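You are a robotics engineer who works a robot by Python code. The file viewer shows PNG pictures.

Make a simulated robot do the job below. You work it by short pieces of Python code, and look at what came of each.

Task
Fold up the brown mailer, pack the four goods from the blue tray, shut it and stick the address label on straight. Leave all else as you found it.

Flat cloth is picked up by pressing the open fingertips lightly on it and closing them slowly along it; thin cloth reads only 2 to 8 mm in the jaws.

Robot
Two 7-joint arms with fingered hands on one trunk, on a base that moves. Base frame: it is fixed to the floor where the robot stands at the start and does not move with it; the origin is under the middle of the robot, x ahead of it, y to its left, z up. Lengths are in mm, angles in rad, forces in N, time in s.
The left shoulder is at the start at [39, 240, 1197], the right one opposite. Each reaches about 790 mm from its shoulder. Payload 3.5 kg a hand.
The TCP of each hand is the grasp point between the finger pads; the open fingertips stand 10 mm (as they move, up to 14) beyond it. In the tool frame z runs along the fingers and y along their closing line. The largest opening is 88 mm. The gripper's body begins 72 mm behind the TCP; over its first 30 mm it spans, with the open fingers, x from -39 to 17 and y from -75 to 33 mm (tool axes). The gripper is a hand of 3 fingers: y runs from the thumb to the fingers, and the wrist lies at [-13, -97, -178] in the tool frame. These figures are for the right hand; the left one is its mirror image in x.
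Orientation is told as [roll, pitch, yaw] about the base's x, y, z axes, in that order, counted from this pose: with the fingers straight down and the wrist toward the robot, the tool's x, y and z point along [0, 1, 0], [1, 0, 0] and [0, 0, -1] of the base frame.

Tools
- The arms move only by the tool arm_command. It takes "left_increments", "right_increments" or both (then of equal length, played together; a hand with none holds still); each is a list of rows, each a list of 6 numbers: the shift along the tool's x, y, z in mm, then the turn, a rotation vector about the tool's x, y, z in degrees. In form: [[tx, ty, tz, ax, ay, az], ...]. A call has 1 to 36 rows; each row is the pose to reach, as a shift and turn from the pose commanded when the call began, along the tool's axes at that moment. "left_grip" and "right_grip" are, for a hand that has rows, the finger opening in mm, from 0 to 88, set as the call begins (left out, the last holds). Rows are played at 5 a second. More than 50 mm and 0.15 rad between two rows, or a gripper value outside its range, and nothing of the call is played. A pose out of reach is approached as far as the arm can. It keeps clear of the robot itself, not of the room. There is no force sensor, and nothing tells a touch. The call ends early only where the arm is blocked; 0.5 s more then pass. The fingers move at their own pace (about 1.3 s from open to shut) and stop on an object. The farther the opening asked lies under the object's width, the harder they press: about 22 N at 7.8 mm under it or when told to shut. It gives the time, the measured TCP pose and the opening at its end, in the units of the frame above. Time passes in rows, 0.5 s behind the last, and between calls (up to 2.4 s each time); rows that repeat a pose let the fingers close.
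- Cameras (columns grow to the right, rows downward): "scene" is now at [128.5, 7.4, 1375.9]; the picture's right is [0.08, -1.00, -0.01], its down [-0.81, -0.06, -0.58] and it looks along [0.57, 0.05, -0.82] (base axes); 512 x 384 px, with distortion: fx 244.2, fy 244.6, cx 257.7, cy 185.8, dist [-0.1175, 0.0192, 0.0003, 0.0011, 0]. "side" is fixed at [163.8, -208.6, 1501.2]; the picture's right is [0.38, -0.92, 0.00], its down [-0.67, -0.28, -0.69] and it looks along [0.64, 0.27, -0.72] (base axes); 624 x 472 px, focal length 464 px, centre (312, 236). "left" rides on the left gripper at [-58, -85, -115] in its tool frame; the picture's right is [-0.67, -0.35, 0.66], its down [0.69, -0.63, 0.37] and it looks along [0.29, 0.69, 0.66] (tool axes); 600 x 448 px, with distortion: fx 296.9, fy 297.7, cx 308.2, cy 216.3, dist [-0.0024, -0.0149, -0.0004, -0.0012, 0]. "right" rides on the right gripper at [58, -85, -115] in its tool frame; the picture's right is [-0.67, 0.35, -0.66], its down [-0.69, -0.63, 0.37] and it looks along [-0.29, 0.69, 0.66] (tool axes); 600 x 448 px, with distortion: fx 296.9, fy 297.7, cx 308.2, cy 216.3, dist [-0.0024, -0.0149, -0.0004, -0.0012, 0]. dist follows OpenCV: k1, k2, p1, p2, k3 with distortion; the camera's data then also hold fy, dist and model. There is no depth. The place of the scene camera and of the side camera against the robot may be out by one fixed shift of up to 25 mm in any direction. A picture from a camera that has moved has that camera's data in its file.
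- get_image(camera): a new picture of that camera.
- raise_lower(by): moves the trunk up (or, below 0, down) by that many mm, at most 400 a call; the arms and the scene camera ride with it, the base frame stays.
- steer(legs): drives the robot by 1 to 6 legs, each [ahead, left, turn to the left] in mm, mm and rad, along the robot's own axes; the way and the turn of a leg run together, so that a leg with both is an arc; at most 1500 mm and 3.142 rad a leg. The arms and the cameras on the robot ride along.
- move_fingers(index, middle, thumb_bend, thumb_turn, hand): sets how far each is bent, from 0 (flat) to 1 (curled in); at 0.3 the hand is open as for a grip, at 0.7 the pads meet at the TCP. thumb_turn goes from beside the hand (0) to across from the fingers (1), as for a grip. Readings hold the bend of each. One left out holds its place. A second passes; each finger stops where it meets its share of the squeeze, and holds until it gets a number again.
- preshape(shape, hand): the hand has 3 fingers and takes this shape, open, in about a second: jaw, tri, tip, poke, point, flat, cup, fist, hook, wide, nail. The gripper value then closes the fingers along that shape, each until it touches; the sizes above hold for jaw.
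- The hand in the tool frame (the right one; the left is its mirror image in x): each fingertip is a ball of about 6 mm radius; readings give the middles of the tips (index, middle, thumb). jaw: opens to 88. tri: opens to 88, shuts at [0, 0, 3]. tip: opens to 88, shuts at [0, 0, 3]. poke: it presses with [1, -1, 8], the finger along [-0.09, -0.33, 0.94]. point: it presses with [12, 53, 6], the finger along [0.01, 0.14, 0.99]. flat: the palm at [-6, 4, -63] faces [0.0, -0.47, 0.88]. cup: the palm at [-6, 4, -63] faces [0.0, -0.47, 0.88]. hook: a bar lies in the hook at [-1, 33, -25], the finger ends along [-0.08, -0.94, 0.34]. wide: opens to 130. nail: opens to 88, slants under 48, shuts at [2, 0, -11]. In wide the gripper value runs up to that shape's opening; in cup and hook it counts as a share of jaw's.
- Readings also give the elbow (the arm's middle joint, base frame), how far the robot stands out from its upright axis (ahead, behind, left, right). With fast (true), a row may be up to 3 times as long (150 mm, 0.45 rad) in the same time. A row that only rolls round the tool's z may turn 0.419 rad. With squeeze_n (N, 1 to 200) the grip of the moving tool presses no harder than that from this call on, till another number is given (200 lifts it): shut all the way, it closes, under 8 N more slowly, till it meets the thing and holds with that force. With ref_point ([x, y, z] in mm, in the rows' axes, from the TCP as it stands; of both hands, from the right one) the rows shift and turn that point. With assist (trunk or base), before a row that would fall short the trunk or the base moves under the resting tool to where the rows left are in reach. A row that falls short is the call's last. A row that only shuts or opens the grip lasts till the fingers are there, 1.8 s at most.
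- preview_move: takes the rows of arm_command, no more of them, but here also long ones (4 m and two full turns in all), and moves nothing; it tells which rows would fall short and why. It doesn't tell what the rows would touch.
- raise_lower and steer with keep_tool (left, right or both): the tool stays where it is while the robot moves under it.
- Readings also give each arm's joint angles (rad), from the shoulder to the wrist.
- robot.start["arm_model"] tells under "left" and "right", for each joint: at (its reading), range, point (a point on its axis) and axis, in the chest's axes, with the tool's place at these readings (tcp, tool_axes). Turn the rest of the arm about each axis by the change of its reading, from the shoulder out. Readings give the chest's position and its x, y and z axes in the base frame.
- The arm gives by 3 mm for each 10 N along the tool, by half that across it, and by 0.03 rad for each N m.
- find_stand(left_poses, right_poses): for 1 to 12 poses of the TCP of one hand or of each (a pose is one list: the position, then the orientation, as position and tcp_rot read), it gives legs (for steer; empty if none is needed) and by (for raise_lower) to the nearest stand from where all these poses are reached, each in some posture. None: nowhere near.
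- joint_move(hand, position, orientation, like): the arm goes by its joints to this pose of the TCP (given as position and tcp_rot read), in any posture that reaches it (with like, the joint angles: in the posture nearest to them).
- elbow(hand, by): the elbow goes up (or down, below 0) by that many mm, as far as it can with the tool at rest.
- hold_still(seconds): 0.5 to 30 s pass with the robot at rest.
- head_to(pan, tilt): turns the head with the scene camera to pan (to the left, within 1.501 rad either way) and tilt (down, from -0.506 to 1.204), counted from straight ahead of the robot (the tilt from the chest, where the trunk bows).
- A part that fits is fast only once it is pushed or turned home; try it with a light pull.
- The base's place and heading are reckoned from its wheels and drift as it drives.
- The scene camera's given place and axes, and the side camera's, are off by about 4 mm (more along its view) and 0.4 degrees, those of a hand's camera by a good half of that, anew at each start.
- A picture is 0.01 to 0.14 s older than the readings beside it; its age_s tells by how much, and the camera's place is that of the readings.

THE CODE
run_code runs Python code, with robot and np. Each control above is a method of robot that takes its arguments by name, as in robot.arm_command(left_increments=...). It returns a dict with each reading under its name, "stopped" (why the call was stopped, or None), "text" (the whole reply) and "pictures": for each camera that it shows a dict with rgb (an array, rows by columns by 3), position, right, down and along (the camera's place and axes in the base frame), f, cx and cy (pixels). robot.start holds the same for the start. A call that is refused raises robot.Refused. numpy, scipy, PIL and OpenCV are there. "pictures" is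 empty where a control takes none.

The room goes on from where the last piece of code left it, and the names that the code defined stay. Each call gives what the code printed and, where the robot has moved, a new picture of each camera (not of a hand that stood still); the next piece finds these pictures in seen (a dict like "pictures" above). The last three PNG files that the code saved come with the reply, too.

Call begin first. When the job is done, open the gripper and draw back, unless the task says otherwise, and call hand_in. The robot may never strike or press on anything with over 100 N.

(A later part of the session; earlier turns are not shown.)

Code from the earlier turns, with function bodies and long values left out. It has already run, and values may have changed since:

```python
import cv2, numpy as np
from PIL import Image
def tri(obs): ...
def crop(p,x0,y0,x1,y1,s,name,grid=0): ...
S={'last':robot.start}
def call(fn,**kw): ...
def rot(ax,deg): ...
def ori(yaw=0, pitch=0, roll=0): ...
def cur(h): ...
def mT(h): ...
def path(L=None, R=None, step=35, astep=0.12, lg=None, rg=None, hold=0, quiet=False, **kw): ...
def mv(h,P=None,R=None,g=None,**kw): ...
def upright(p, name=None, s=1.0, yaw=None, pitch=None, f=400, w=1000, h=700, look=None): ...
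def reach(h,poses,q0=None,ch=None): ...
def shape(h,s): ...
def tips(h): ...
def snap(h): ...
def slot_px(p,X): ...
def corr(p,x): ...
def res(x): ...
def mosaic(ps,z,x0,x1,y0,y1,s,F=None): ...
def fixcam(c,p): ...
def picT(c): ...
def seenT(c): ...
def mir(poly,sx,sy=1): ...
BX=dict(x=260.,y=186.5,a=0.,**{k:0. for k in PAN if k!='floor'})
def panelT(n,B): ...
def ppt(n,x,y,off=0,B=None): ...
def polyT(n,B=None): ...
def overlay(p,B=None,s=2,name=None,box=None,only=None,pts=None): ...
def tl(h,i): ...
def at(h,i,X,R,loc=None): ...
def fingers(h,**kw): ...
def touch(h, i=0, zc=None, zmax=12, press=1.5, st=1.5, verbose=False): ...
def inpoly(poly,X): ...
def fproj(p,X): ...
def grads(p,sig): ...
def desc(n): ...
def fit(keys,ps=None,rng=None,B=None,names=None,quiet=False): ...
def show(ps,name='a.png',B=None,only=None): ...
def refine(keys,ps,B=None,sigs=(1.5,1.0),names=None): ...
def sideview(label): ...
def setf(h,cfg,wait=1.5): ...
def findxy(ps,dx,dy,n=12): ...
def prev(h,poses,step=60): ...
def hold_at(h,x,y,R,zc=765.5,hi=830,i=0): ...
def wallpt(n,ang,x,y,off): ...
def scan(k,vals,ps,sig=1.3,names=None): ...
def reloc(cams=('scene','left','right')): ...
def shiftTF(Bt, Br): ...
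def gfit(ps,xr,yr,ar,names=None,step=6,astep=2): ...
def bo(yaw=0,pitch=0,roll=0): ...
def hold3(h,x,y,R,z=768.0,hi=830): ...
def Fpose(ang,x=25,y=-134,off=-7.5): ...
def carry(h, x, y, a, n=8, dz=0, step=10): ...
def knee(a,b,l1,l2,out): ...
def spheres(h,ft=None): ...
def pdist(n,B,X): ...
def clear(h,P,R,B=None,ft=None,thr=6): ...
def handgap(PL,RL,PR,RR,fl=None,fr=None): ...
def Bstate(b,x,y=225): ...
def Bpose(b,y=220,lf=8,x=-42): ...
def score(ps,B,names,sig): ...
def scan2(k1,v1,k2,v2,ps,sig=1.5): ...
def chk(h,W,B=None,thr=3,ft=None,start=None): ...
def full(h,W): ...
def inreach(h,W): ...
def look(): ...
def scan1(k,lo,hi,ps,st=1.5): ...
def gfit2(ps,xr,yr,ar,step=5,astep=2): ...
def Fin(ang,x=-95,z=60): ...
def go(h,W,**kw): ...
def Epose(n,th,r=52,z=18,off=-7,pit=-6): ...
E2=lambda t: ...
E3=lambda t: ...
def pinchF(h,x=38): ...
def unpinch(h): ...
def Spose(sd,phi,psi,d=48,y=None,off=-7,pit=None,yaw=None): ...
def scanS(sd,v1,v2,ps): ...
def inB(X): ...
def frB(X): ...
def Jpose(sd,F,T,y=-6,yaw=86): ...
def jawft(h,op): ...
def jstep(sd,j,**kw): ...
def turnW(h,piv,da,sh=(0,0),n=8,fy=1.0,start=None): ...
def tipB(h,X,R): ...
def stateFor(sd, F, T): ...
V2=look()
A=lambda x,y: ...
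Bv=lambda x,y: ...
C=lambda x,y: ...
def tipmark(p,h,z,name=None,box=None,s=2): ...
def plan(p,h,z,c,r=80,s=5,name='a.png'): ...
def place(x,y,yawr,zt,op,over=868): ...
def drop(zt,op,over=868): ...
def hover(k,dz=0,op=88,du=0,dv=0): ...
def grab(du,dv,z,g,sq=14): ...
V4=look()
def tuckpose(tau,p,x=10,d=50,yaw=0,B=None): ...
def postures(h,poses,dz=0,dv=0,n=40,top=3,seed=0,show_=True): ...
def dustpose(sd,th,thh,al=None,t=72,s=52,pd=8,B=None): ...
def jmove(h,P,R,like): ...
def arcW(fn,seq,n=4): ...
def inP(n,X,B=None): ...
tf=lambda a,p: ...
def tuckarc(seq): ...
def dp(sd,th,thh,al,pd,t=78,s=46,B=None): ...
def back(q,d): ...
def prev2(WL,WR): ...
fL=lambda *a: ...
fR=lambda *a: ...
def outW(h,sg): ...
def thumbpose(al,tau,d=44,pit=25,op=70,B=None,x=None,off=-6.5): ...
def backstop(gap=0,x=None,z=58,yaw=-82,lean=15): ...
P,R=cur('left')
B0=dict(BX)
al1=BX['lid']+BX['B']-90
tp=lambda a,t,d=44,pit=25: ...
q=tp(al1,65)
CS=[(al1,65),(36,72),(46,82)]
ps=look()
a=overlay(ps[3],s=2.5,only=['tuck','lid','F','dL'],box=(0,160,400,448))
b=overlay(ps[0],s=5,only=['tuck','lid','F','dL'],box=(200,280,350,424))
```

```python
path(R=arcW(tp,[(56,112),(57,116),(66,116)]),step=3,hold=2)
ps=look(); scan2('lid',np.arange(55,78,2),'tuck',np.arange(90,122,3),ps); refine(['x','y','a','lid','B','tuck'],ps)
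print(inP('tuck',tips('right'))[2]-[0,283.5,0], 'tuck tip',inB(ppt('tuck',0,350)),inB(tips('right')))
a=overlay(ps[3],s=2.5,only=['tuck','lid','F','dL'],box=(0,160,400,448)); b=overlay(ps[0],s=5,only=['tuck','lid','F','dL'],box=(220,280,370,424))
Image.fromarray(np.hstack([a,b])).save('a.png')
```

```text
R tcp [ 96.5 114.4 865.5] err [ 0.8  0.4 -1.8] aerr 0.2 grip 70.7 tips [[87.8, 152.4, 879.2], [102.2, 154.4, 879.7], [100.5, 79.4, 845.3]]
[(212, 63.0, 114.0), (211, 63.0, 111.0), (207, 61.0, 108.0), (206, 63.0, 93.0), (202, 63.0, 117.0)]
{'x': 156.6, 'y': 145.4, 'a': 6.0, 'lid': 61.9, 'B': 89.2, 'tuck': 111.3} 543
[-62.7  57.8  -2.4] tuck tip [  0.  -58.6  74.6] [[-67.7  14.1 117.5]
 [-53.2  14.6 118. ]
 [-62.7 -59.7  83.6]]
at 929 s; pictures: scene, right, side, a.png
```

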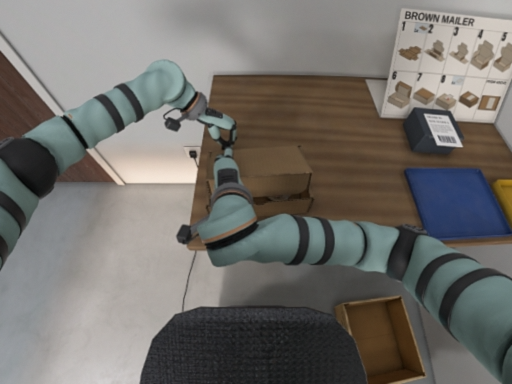

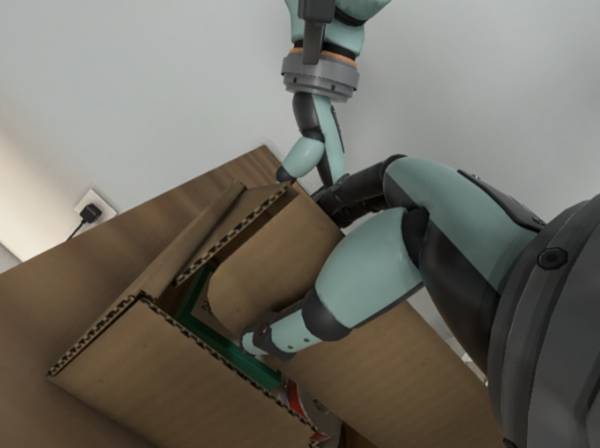

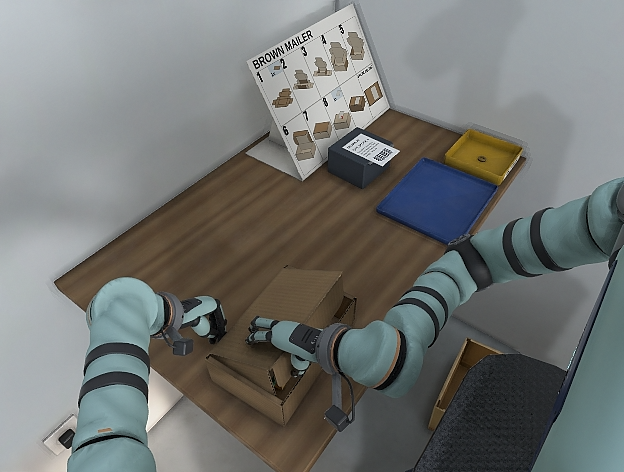

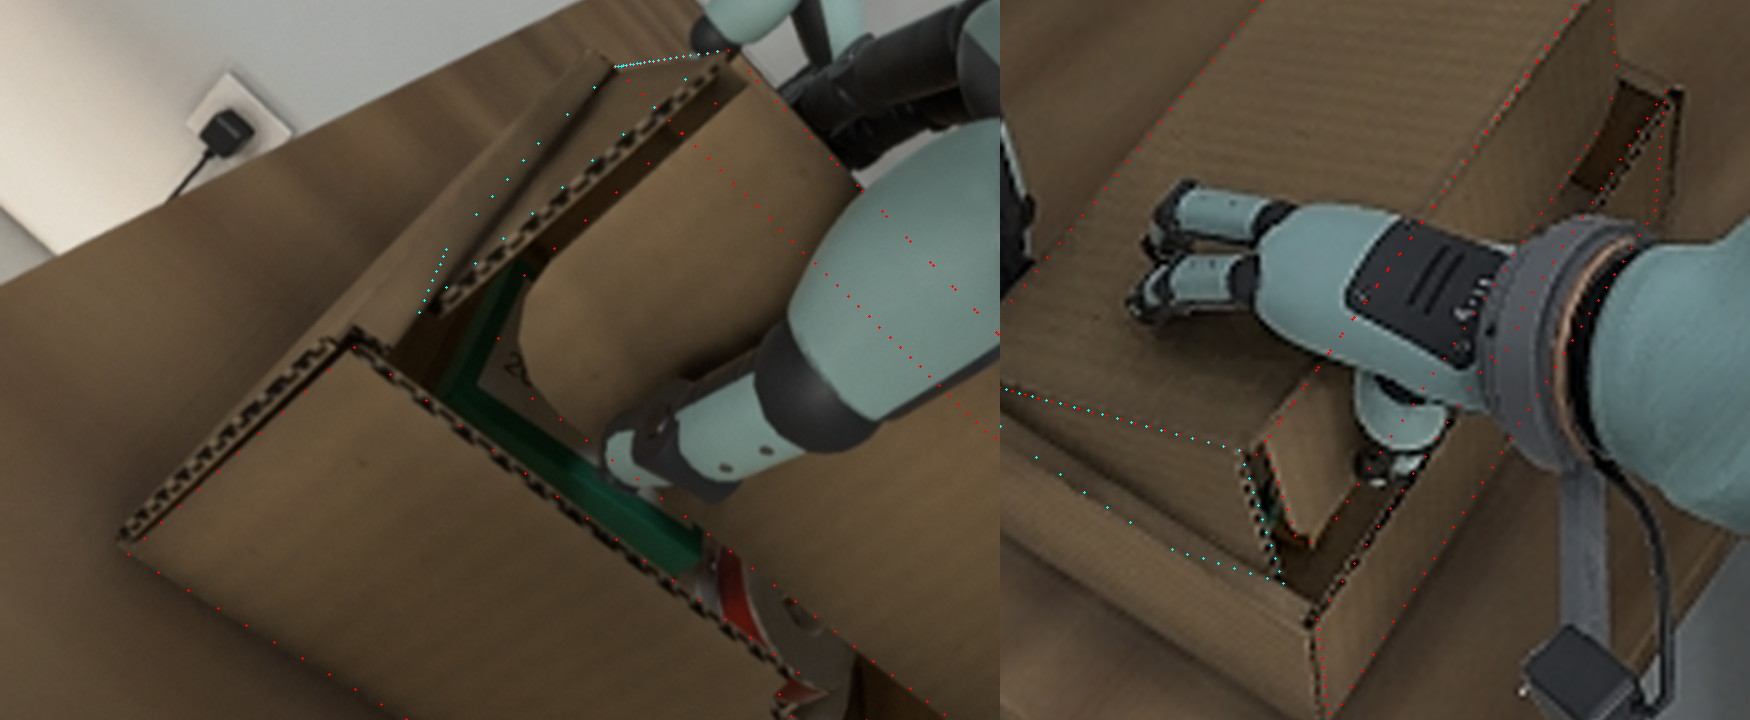

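```python
P,R=cur('right'); loc=np.array([0,-41.5,2.5]); T0=P+R@loc; ey=rot('z',BX['a'])@[0,1,0]
W=[at('right',2,T0-ey*dy+[0,0,dz],ori(B0['a'],p,0),loc) for dy,dz,p in [(1,1,21),(3,2,16),(5,3,11)]]
path(R=W,step=3,astep=0.03,hold=2)
ps=look(); scan2('lid',np.arange(55,80,2),'tuck',np.arange(90,122,3),ps); refine(['x','y','a','lid','B','tuck'],ps)
print('tuck tip',inB(ppt('tuck',0,350)),inB(tips('right')))
a=overlay(ps[3],s=2.5,only=['tuck','lid','F','dL'],box=(0,160,400,448)); b=overlay(ps[0],s=5,only=['tuck','lid','F','dL'],box=(220,280,370,424))
Image.fromarray(np.hstack([a,b])).save('a.png')
```

```text
R tcp [ 95.8 111.7 859.9] err [-0.1 -1.  -1. ] aerr 0.5 grip 70.2 tips [[86.3, 152.9, 865.2], [100.2, 154.4, 865.3], [100.1, 69.0, 849.1]]
[(242, 69.0, 111.0), (240, 69.0, 108.0), (238, 69.0, 102.0), (237, 69.0, 105.0), (235, 69.0, 99.0)]
{'x': 156.3, 'y': 145.1, 'a': 6.1, 'lid': 69.1, 'B': 89.1, 'tuck': 109.8} 456
tuck tip [  0.  -59.1  58.8] [[-68.8  15.2 103.5]
 [-54.8  15.2 103.6]
 [-64.  -69.7  87.4]]
at 932 s; pictures: scene, right, side, a.png
```

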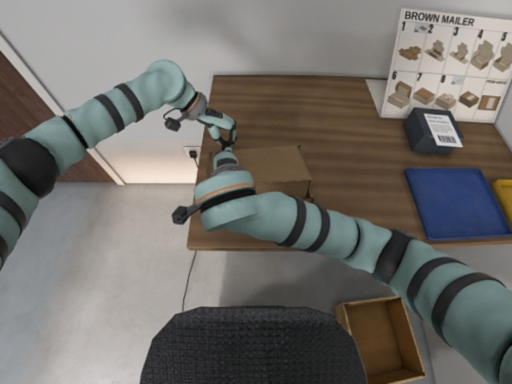

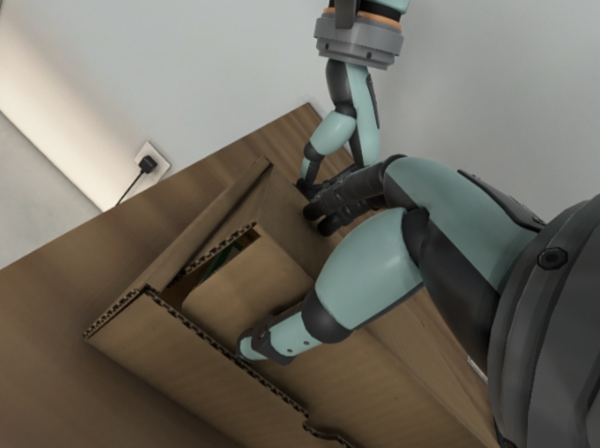

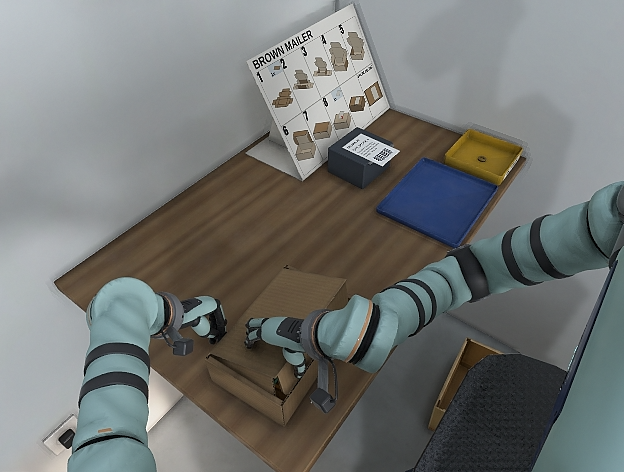

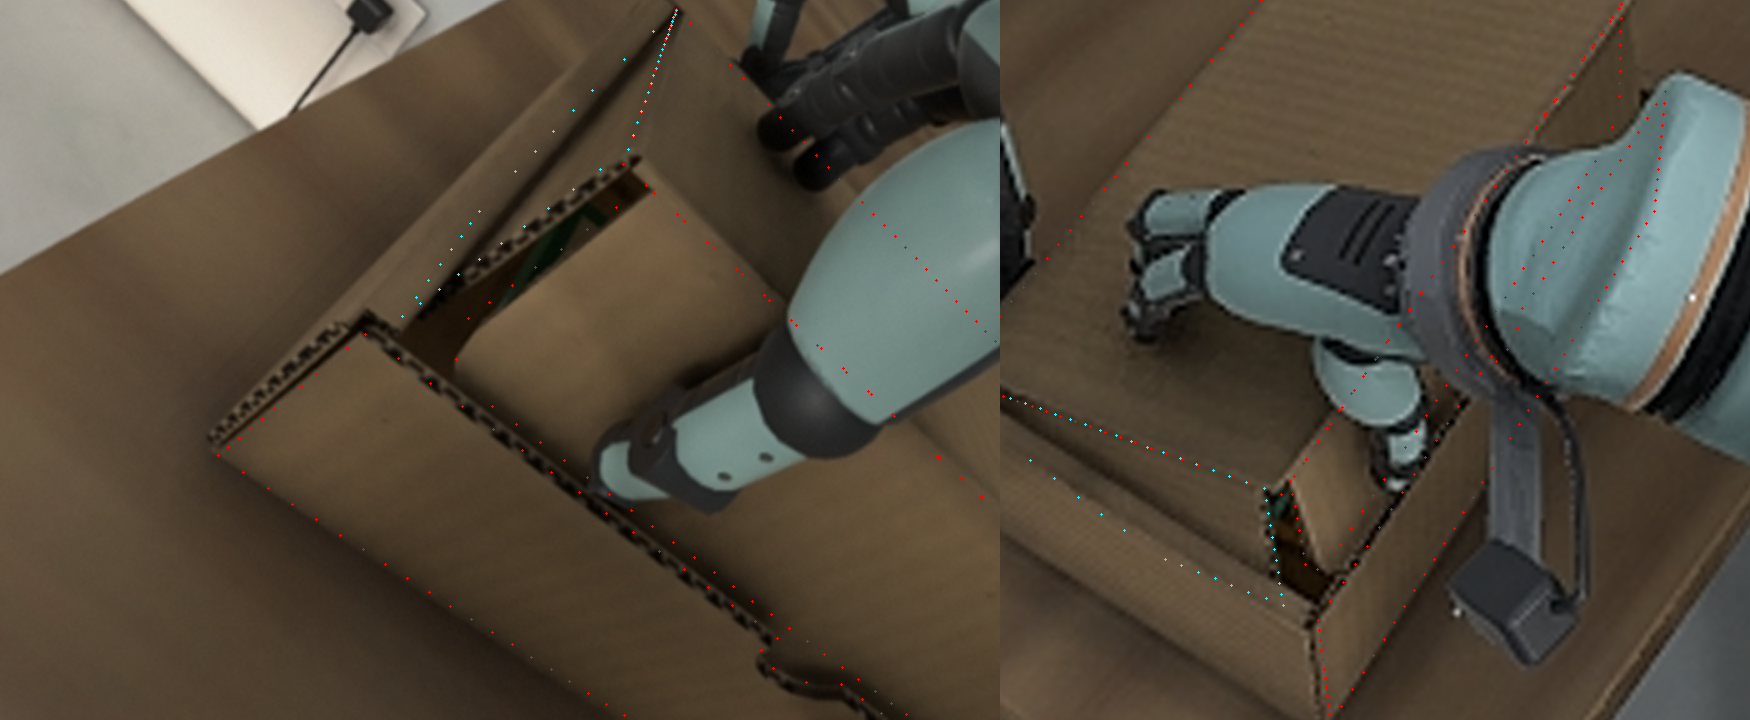

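```python
locF=np.array([-2.5,41.2,3.6]); P,R=cur('right'); F0=P+R@locF; print(inB(F0))
def fpose(y,z,p,x=None):
    return at('right',0,frB([inB(F0)[0] if x is None else x,y,z]),ori(B0['a'],p,0),locF)
path(R=[fpose(11,99,6),fpose(7,92,1)],step=3,astep=0.03,hold=1)
path(R=[fpose(4,84,-4)],step=3,astep=0.03,hold=2)
ps=look(); scan1('lid',70,95,ps); BX['tuck']=92; refine(['x','y','a','lid','B'],ps)
print(inB(tips('right')))
a=overlay(ps[3],s=2.5,only=['lid','F'],box=(0,160,400,448)); b=overlay(ps[0],s=5,only=['lid','F'],box=(220,280,370,424))
Image.fromarray(np.hstack([a,b])).save('a.png')
```

```text
[-60.8  15.3 103.5]
R tcp [ 96.3 104.7 856.9] err [-0.5  0.4  0.3] aerr 1.1 grip 69.4 tips [[87.5, 144.1, 854.5], [101.1, 148.2, 855.6], [100.4, 67.1, 853.2]]
R tcp [ 98.1 102.2 851.3] err [ 1.1  0.5 -0.9] aerr 0.6 grip 68.9 tips [[88.7, 141.9, 846.1], [102.9, 145.1, 845.7], [102.2, 61.2, 850.5]]
lid [(88.0, 201), (94.0, 196)]
{'x': 155.4, 'y': 144.7, 'a': 4.9, 'lid': 90.3, 'B': 90.9} 555
[[-66.6   2.9  84.4]
 [-52.3   4.9  84. ]
 [-60.1 -78.7  88.8]]
at 935 s; pictures: scene, right, side, a.png
```

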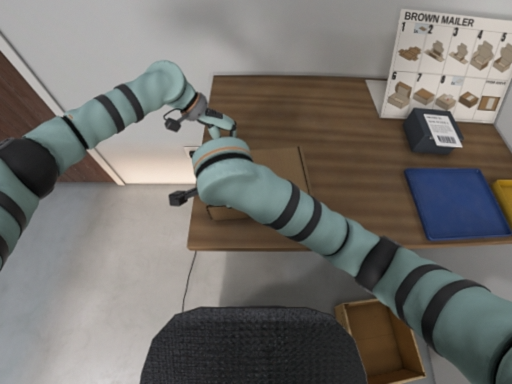

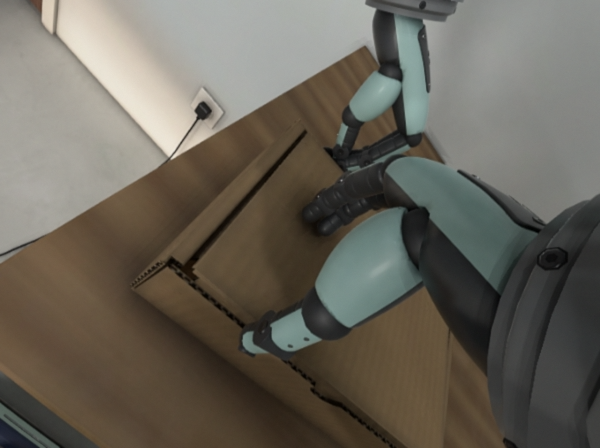

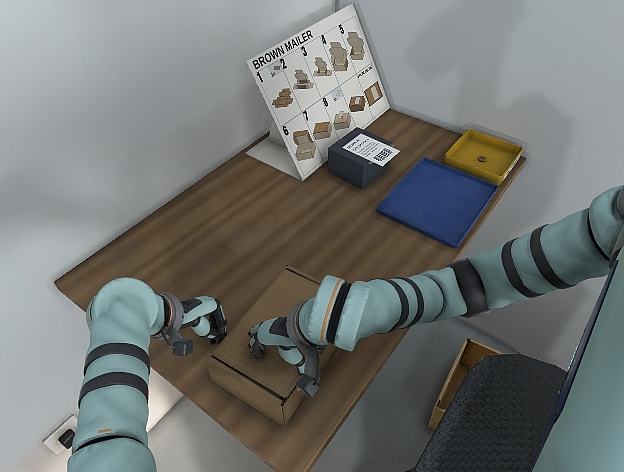

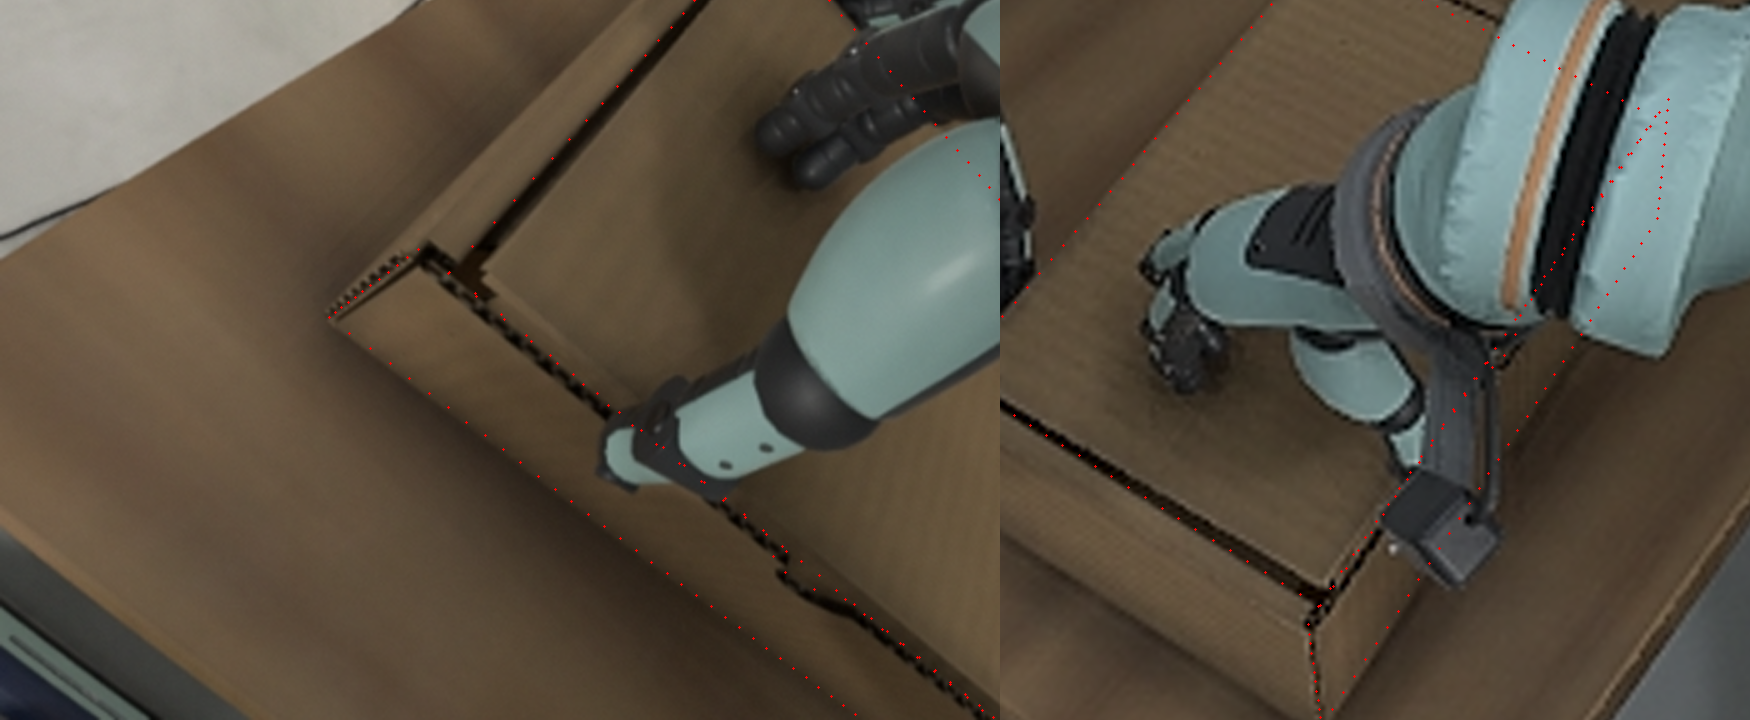

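```python
path(R=[fpose(2,81.5,-5)],step=2,hold=2); print(inB(tips('right')))
path(R=[fpose(2,79.5,-5)],step=2,hold=5); print(inB(tips('right')))
p0=look()
P,R=cur('right'); path(R=[(P+[0,0,10],R)],step=3,quiet=True)
path(R=[(P+[0,0,60],R)],step=15,quiet=True)
P,R=cur('left'); ey=rot('z',BX['a'])@[0,1,0]
path(L=[(P+12*ey,R),(P+12*ey+[-60,-10,60],R)],step=15,quiet=True)
go('left',[(np.array([-50,150,830.]),bo(-60,35,0))],quiet=True)
go('right',[(np.array([330,130,900.]),bo(40,20,0))],quiet=True)
call('hold_still',seconds=3)
ps=look(); BX.update(tuck=90,dL=88,dR=88); scan1('lid',75,95,ps,st=1); refine(['x','y','a','lid','B'],ps,names=['floor','F','B','lid','SL','SR']); show(ps,only=['lid','F','SL','SR'])
```

```text
R tcp [ 96.9 101.9 850.8] err [-0.   1.1  0.4] aerr 0.5 grip 69.7 tips [[87.5, 141.5, 844.8], [102.9, 144.6, 843.6], [100.9, 60.9, 850.8]]
[[-67.9   2.6  83.1]
 [-52.3   4.3  81.9]
 [-61.4 -78.9  89.1]]
R tcp [ 96.5 102.4 846.2] err [-0.4  1.6 -2.2] aerr 0.3 grip 68.9 tips [[87.1, 142.0, 840.0], [101.7, 142.7, 840.4], [100.7, 61.4, 846.4]]
[[-68.3   3.1  78.3]
 [-53.6   2.6  78.7]
 [-61.6 -78.4  84.7]]
lid [(88.0, 463)]
{'x': 155.1, 'y': 145.8, 'a': 5.2, 'lid': 89.0, 'B': 92.0} 731
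at 950 s; pictures: scene, right, left, side, a.png
```

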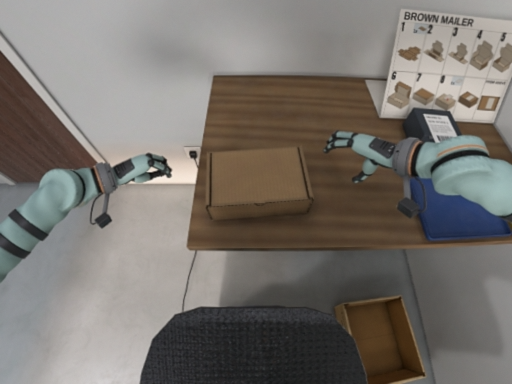

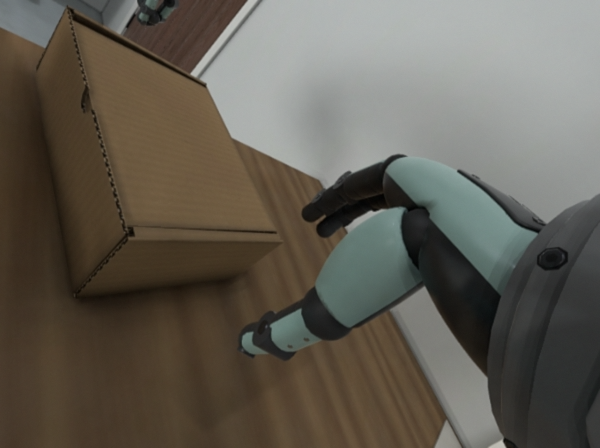

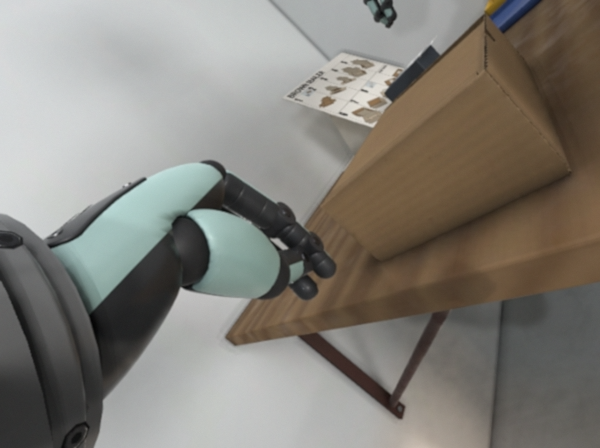

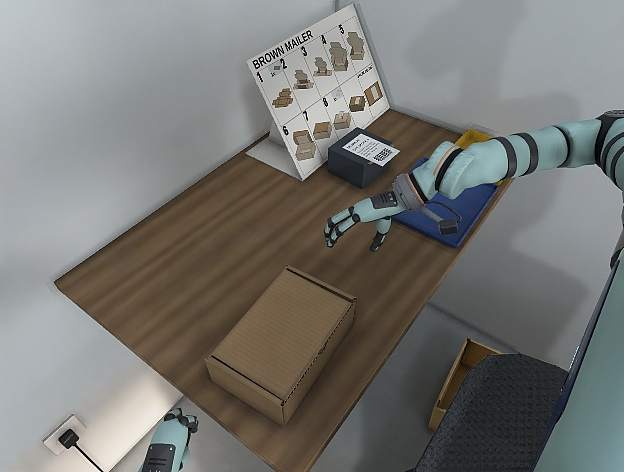

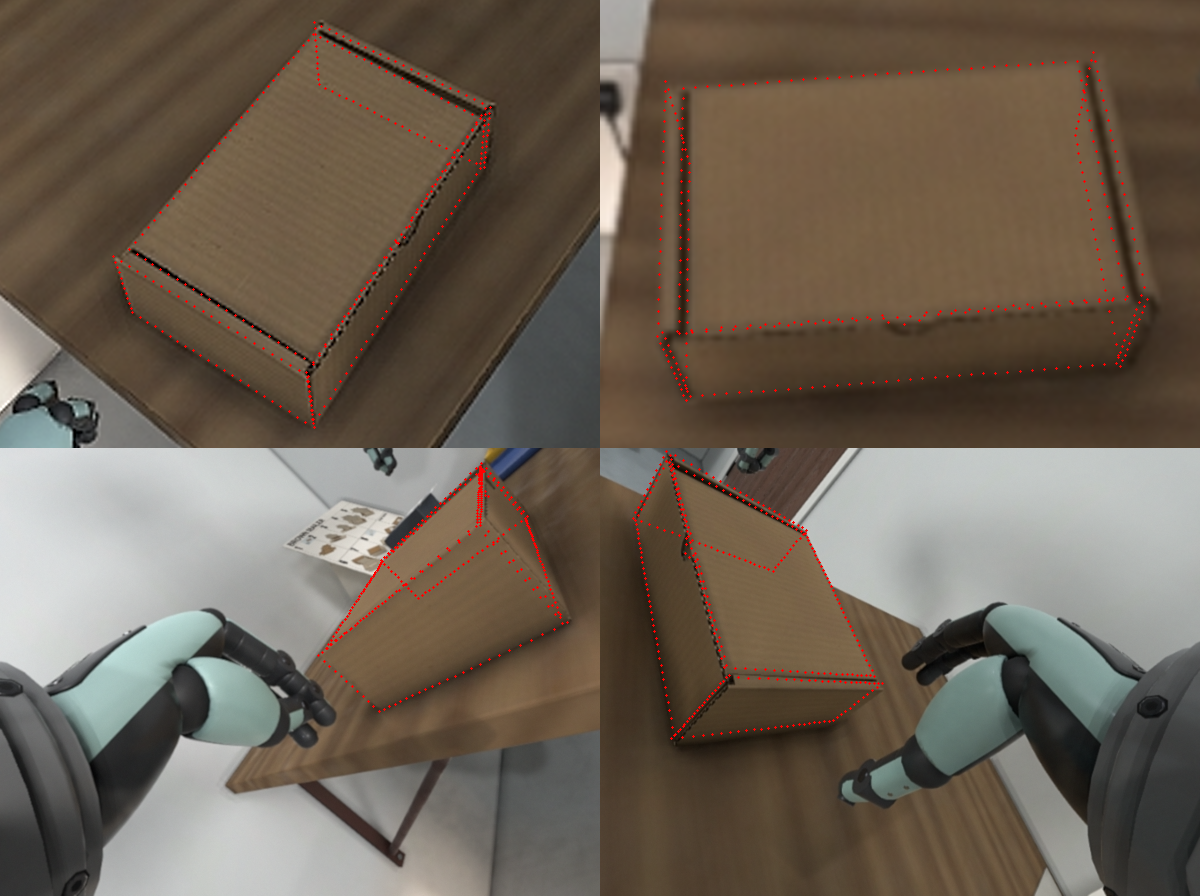

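```python
Image.fromarray(np.hstack([cv2.resize(ps[3]['rgb'][170:310,60:300],None,fx=4,fy=4,interpolation=cv2.INTER_CUBIC),cv2.resize(ps[2]['rgb'][0:140,400:560],None,fx=4,fy=4,interpolation=cv2.INTER_CUBIC)])).save('a.png')
_=upright(V4[3],'b.png',f=500,w=1200,h=900,look=[670,300,830])
Image.fromarray(V2[3]['rgb'][20:190,270:440]).resize((850,850),Image.BICUBIC).save('c.png')
```

```text
at 950 s; pictures: a.png, b.png, c.png
```

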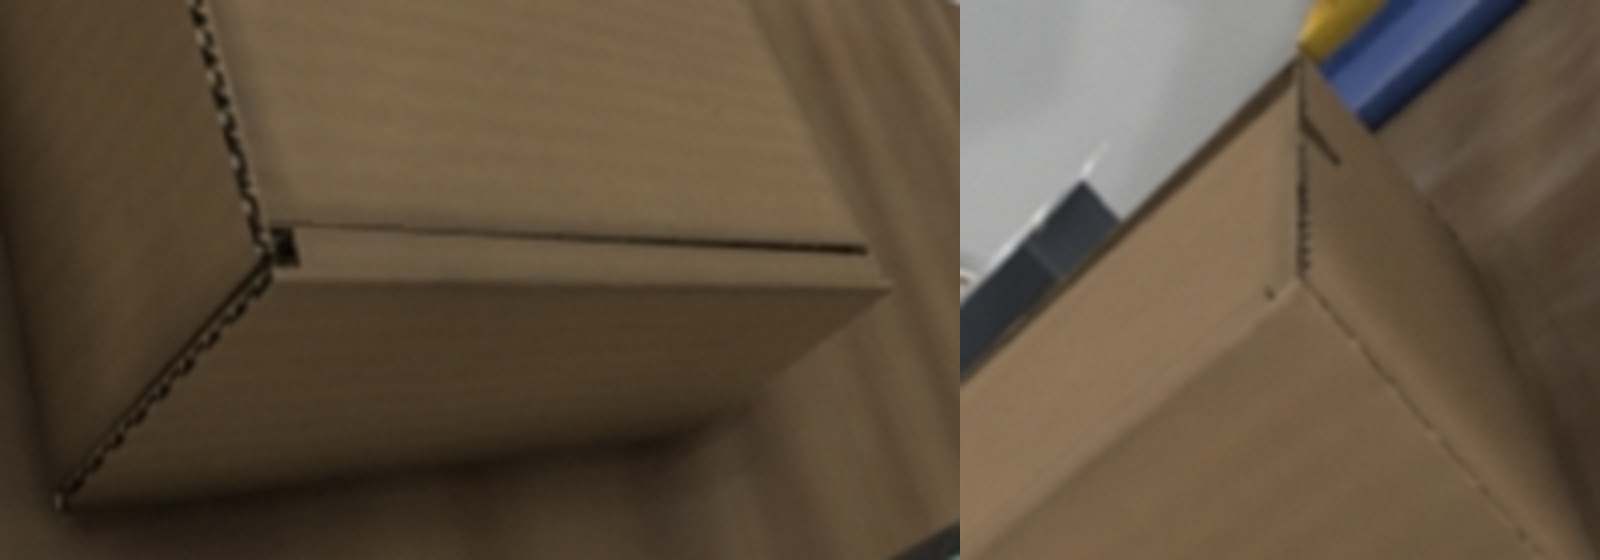

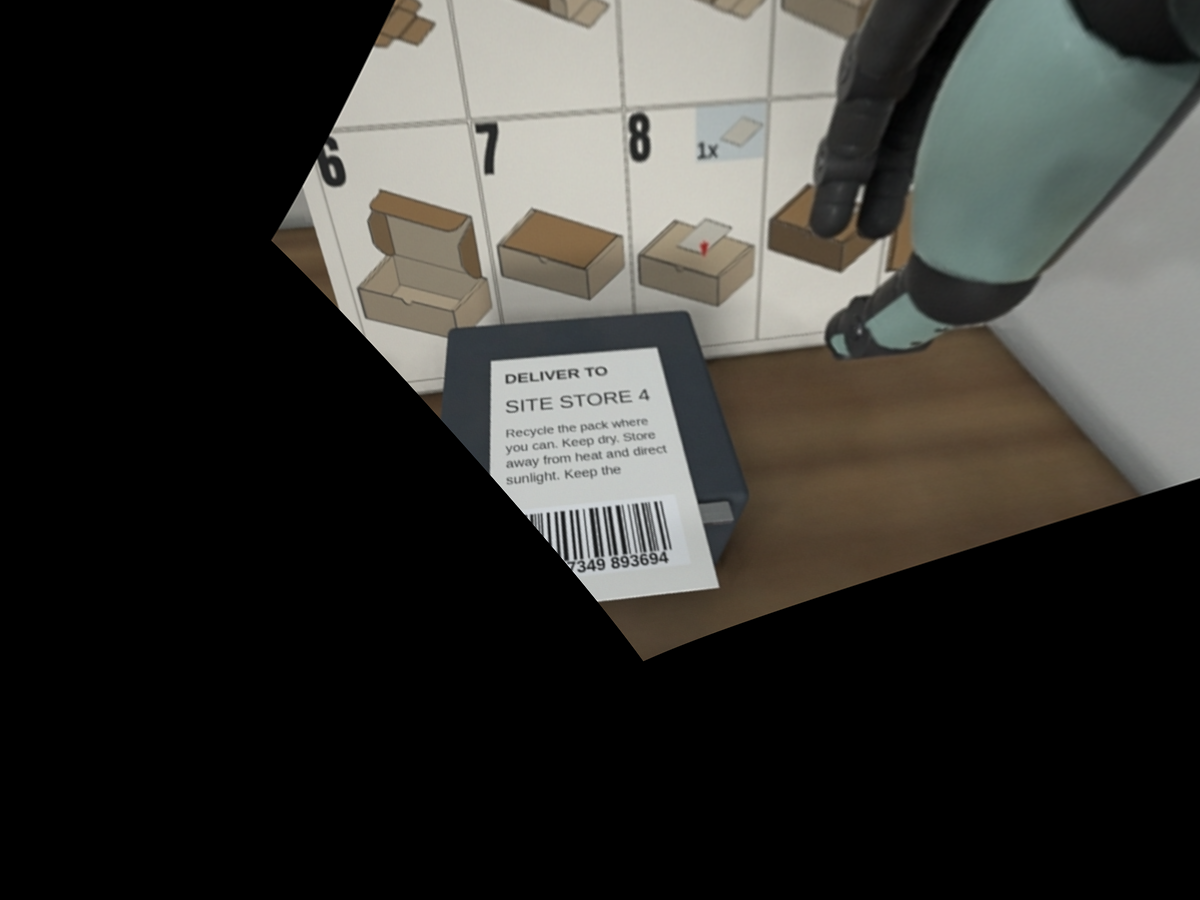

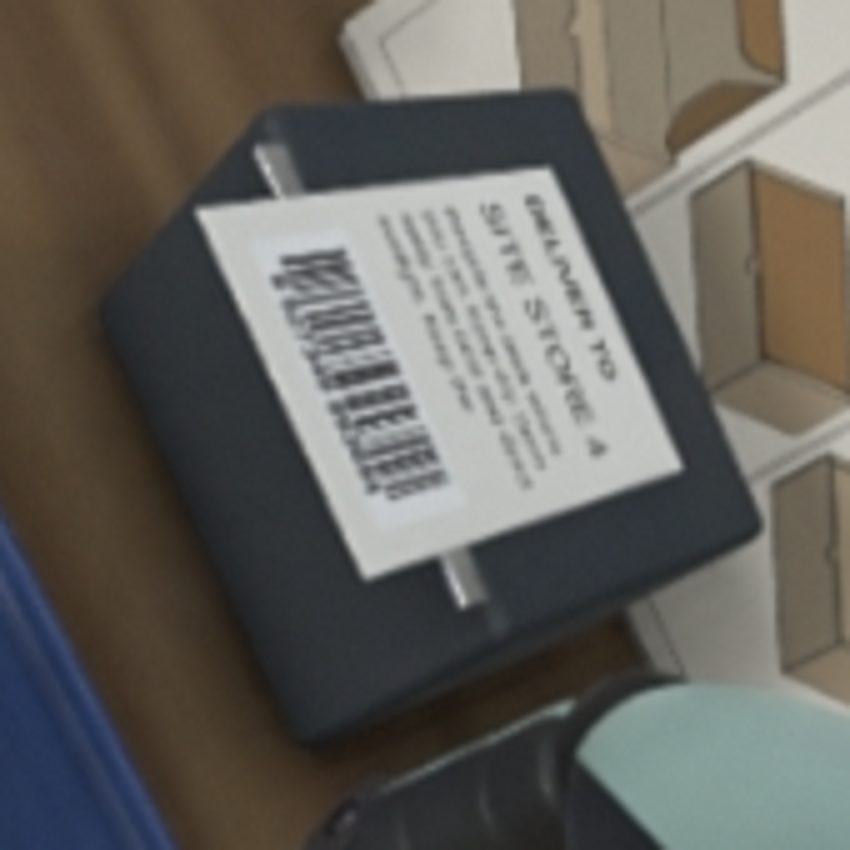

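```python
mv('right',g=24,quiet=True)
go('right',[(np.array([560,130,900.]),ori(0,25,0)),(np.array([735,215,865.]),ori(-8,30,0))],quiet=True)
L1=look()
go('right',[(np.array([800,250,930.]),ori(-25,30,0))],quiet=True)
L2=look()
Image.fromarray(np.hstack([L1[3]['rgb'],L2[3]['rgb']])).save('a.png')
_=upright(L2[3],'b.png',f=1300,w=1200,h=800,look=[830,450,830])
```

```text
at 956 s; pictures: scene, right, side, a.png, b.png
```

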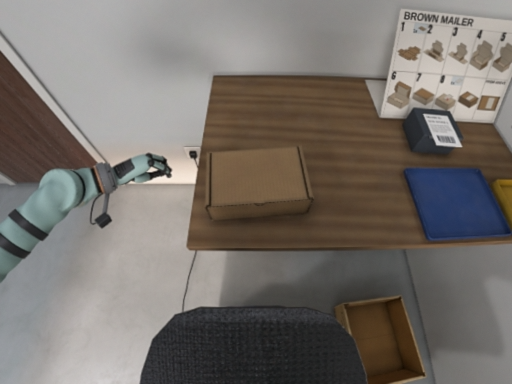

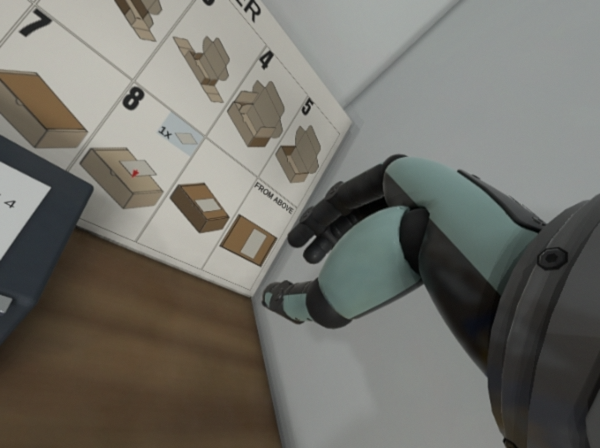

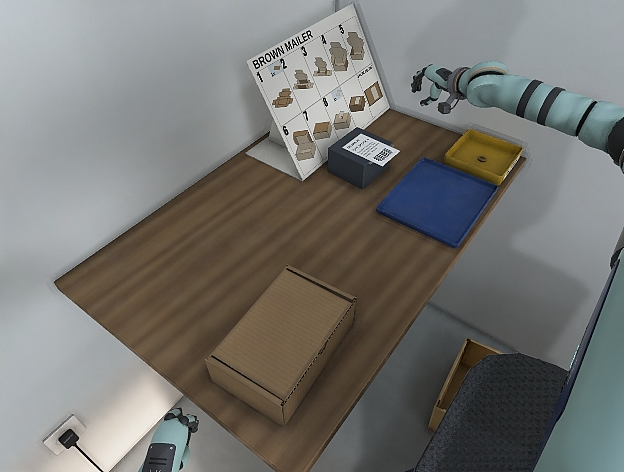

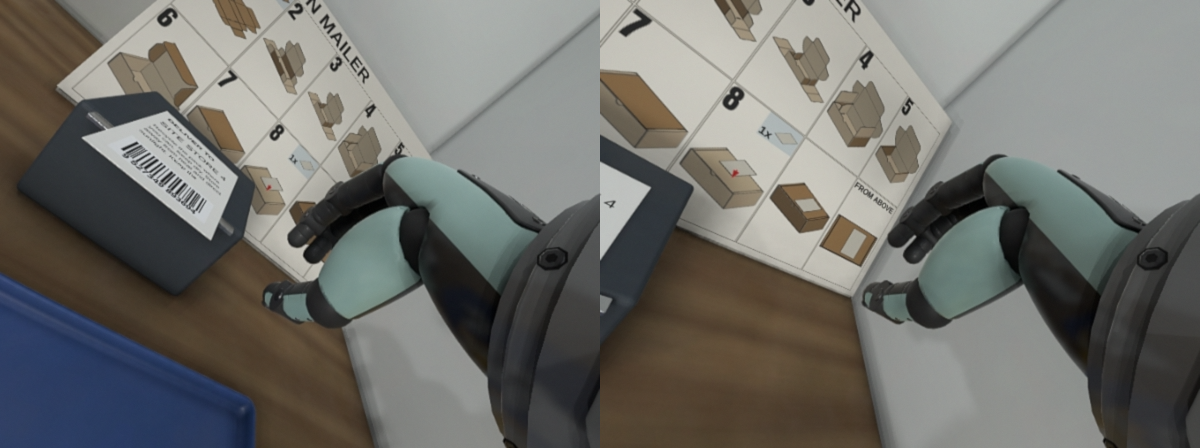

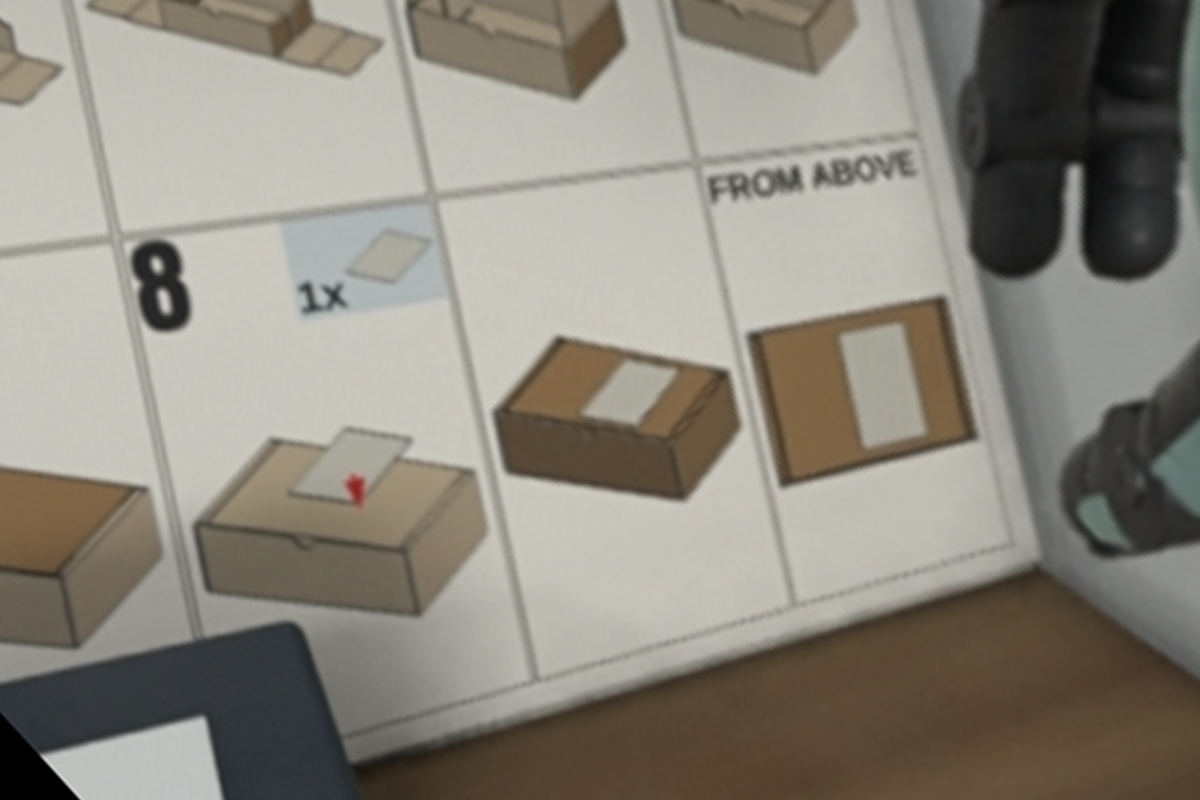

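```python
H=cv2.getPerspectiveTransform(np.float32([(750,333),(943,297),(976,439),(783,485)]),np.float32([(-112.3,73),(112.3,73),(112.3,-73),(-112.3,-73)]))
c=cv2.perspectiveTransform(np.float32([[(839,333),(903,321),(929,435),(864,449)]]),H)[0]; print(c,c.mean(0))
crop(L1[3],60,80,270,300,5,'a.png',grid=20)
crop(V4[3],40,140,230,430,3.5,'b.png',grid=20)
crop(L2[0],325,120,410,195,12,'c.png',grid=10)
```

```text
[[-16.4  57.1]
 [ 58.9  56.8]
 [ 58.8 -58.6]
 [-17.5 -57.5]] [21.  -0.5]
at 956 s; pictures: a.png, b.png, c.png
```

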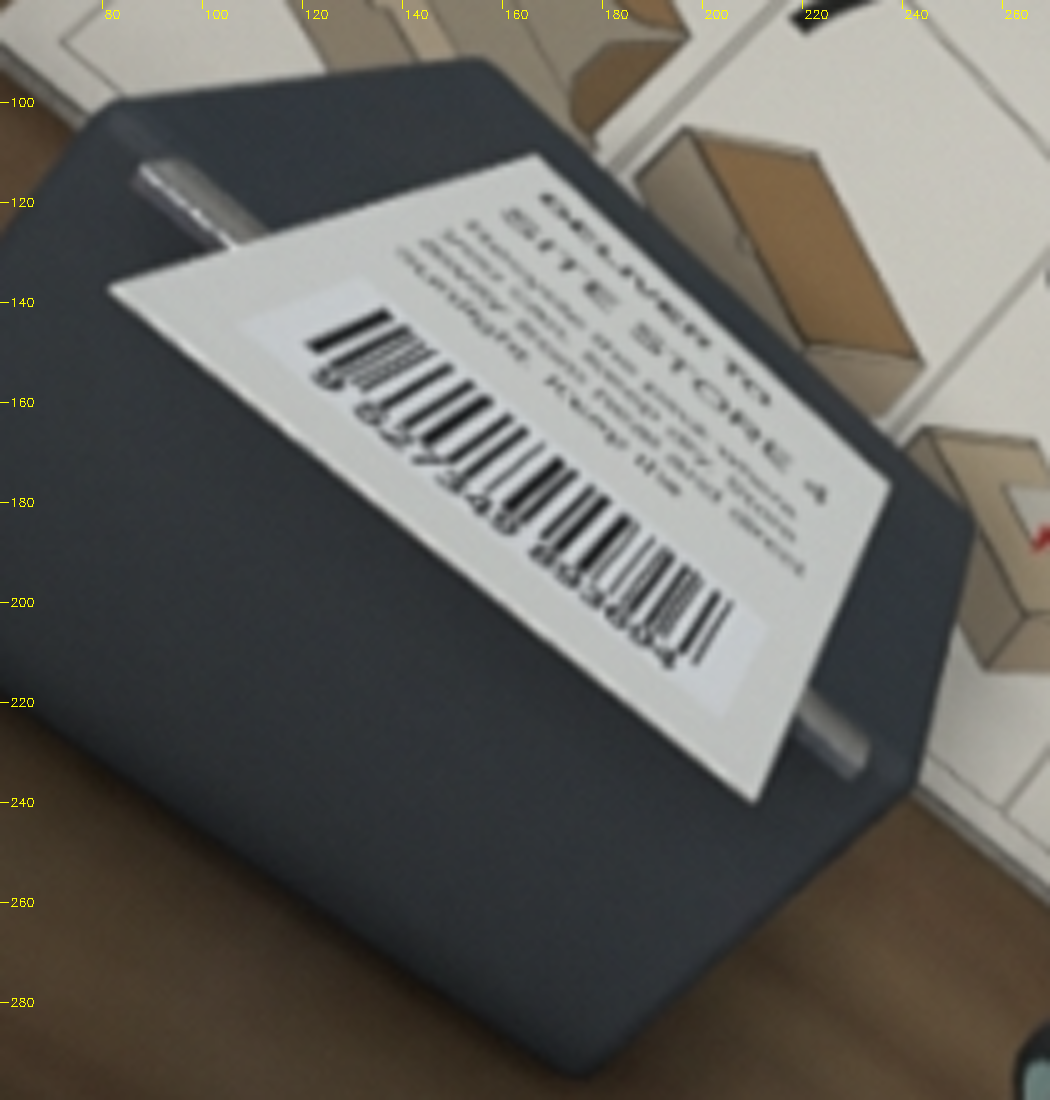

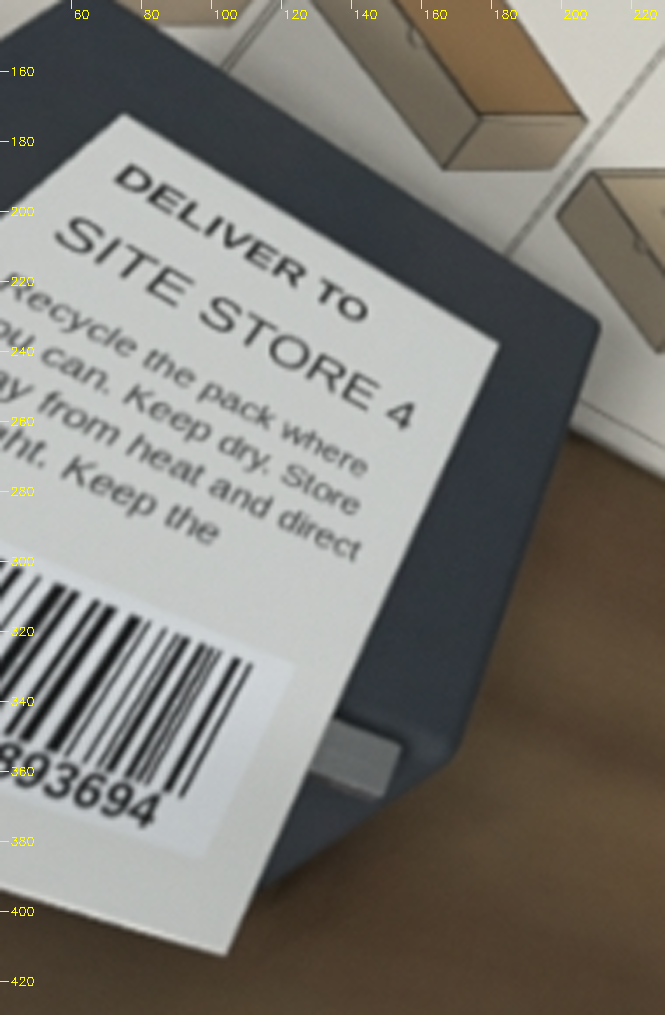

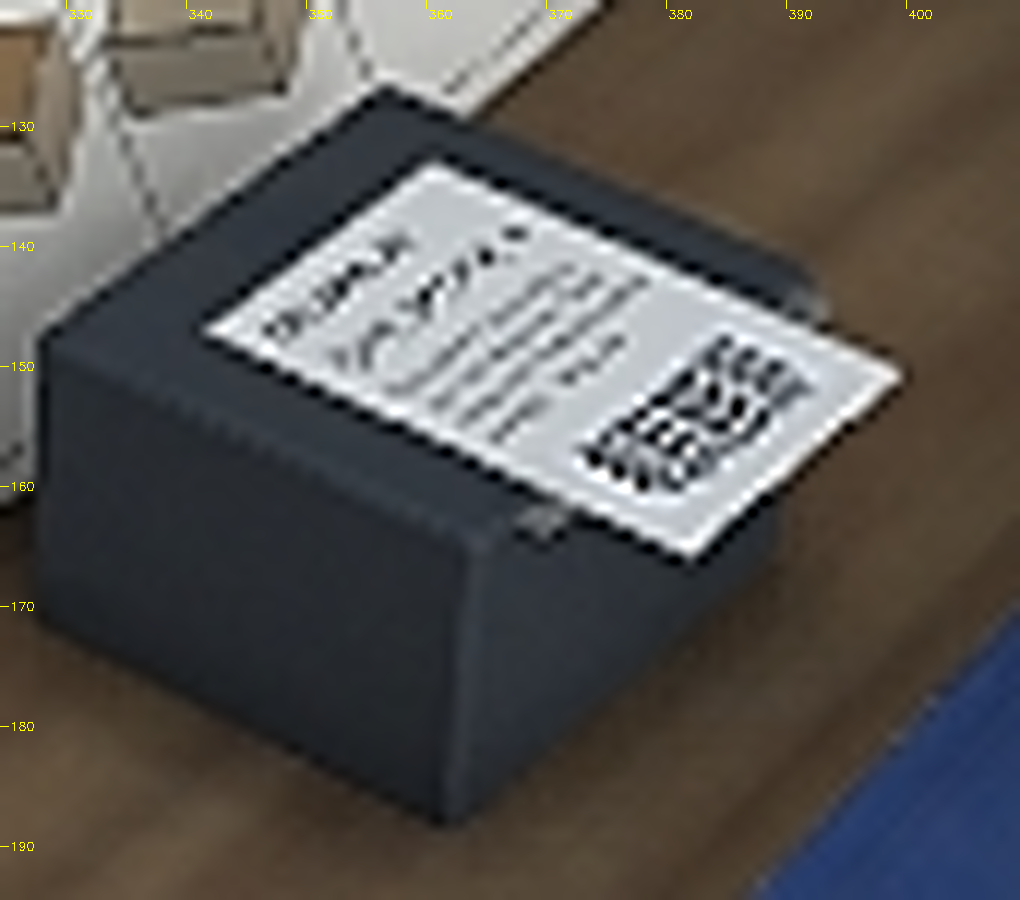

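```python
a_=lambda x,y:(L1[3],60+x/5-.5,80+y/5-.5)
b_=lambda x,y:(V4[3],40+x/3.5-.5,140+y/3.5-.5)
c_=lambda x,y:(L2[0],325+x/12-.5,120+y/12-.5)
d_=lambda x,y:(V2[3],270+x/5-.5,20+y/5-.5)
LC={}
for nm,o in {'FL':[a_(105,288),d_(195,208),c_(693,561)],'FR':[a_(756,806),b_(226,956),d_(366,581),c_(908,375)],'BR':[a_(892,484),b_(501,344),d_(684,467),c_(437,160)],'BL':[a_(536,152),b_(124,113),d_(550,167),c_(201,329)],
  'barR':[a_(853,775),b_(384,798),d_(465,608)],'dispBR':[a_(973,520),b_(599,325),d_(762,525),c_(387,86)],'dispFLtop':[a_(115,103),d_(268,112),c_(478,540)],'dispFLbot':[(L1[3],18,187),d_(100,312),c_(450,826)]}.items():
    LC[nm],r=tri(o); print(nm,LC[nm],r)
Q=np.array([LC[k] for k in ('FL','FR','BR','BL')]); print(Q.mean(0),[round(float(np.linalg.norm(Q[i]-Q[(i+1)%4])),1) for i in range(4)])
ax=(Q[3]+Q[2]-Q[0]-Q[1]); print('yaw',np.degrees(np.arctan2(-ax[0],ax[1])),'slope',np.degrees(np.arctan2(ax[2],np.hypot(ax[0],ax[1]))))
```

```text
FL [622.8 237.  835.3] [0.8, 1.3, 1.5]
FR [699.5 234.  835. ] [0.7, 0.8, 1.1, 1.6]
BR [704.5 347.  836.9] [0.7, 0.9, 0.6, 0.9]
BL [628.2 353.3 835.5] [0.6, 0.2, 0.5, 0.7]
barR [712.4 258.7 833.3] [0.9, 0.6, 1.0]
dispBR [725.  371.8 834.2] [0.4, 0.6, 0.6, 0.7]
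dispFLtop [604.7 273.  833.4] [0.3, 0.3, 0.1]
dispFLbot [605.  273.4 761.9] [0.4, 0.5, 0.3]
[663.7 292.8 835.7] [76.7, 113.2, 76.5, 116.3]
yaw -2.5817964558309447 slope 0.5163836508554331
at 956 s; pictures: none, as the robot has not moved
```

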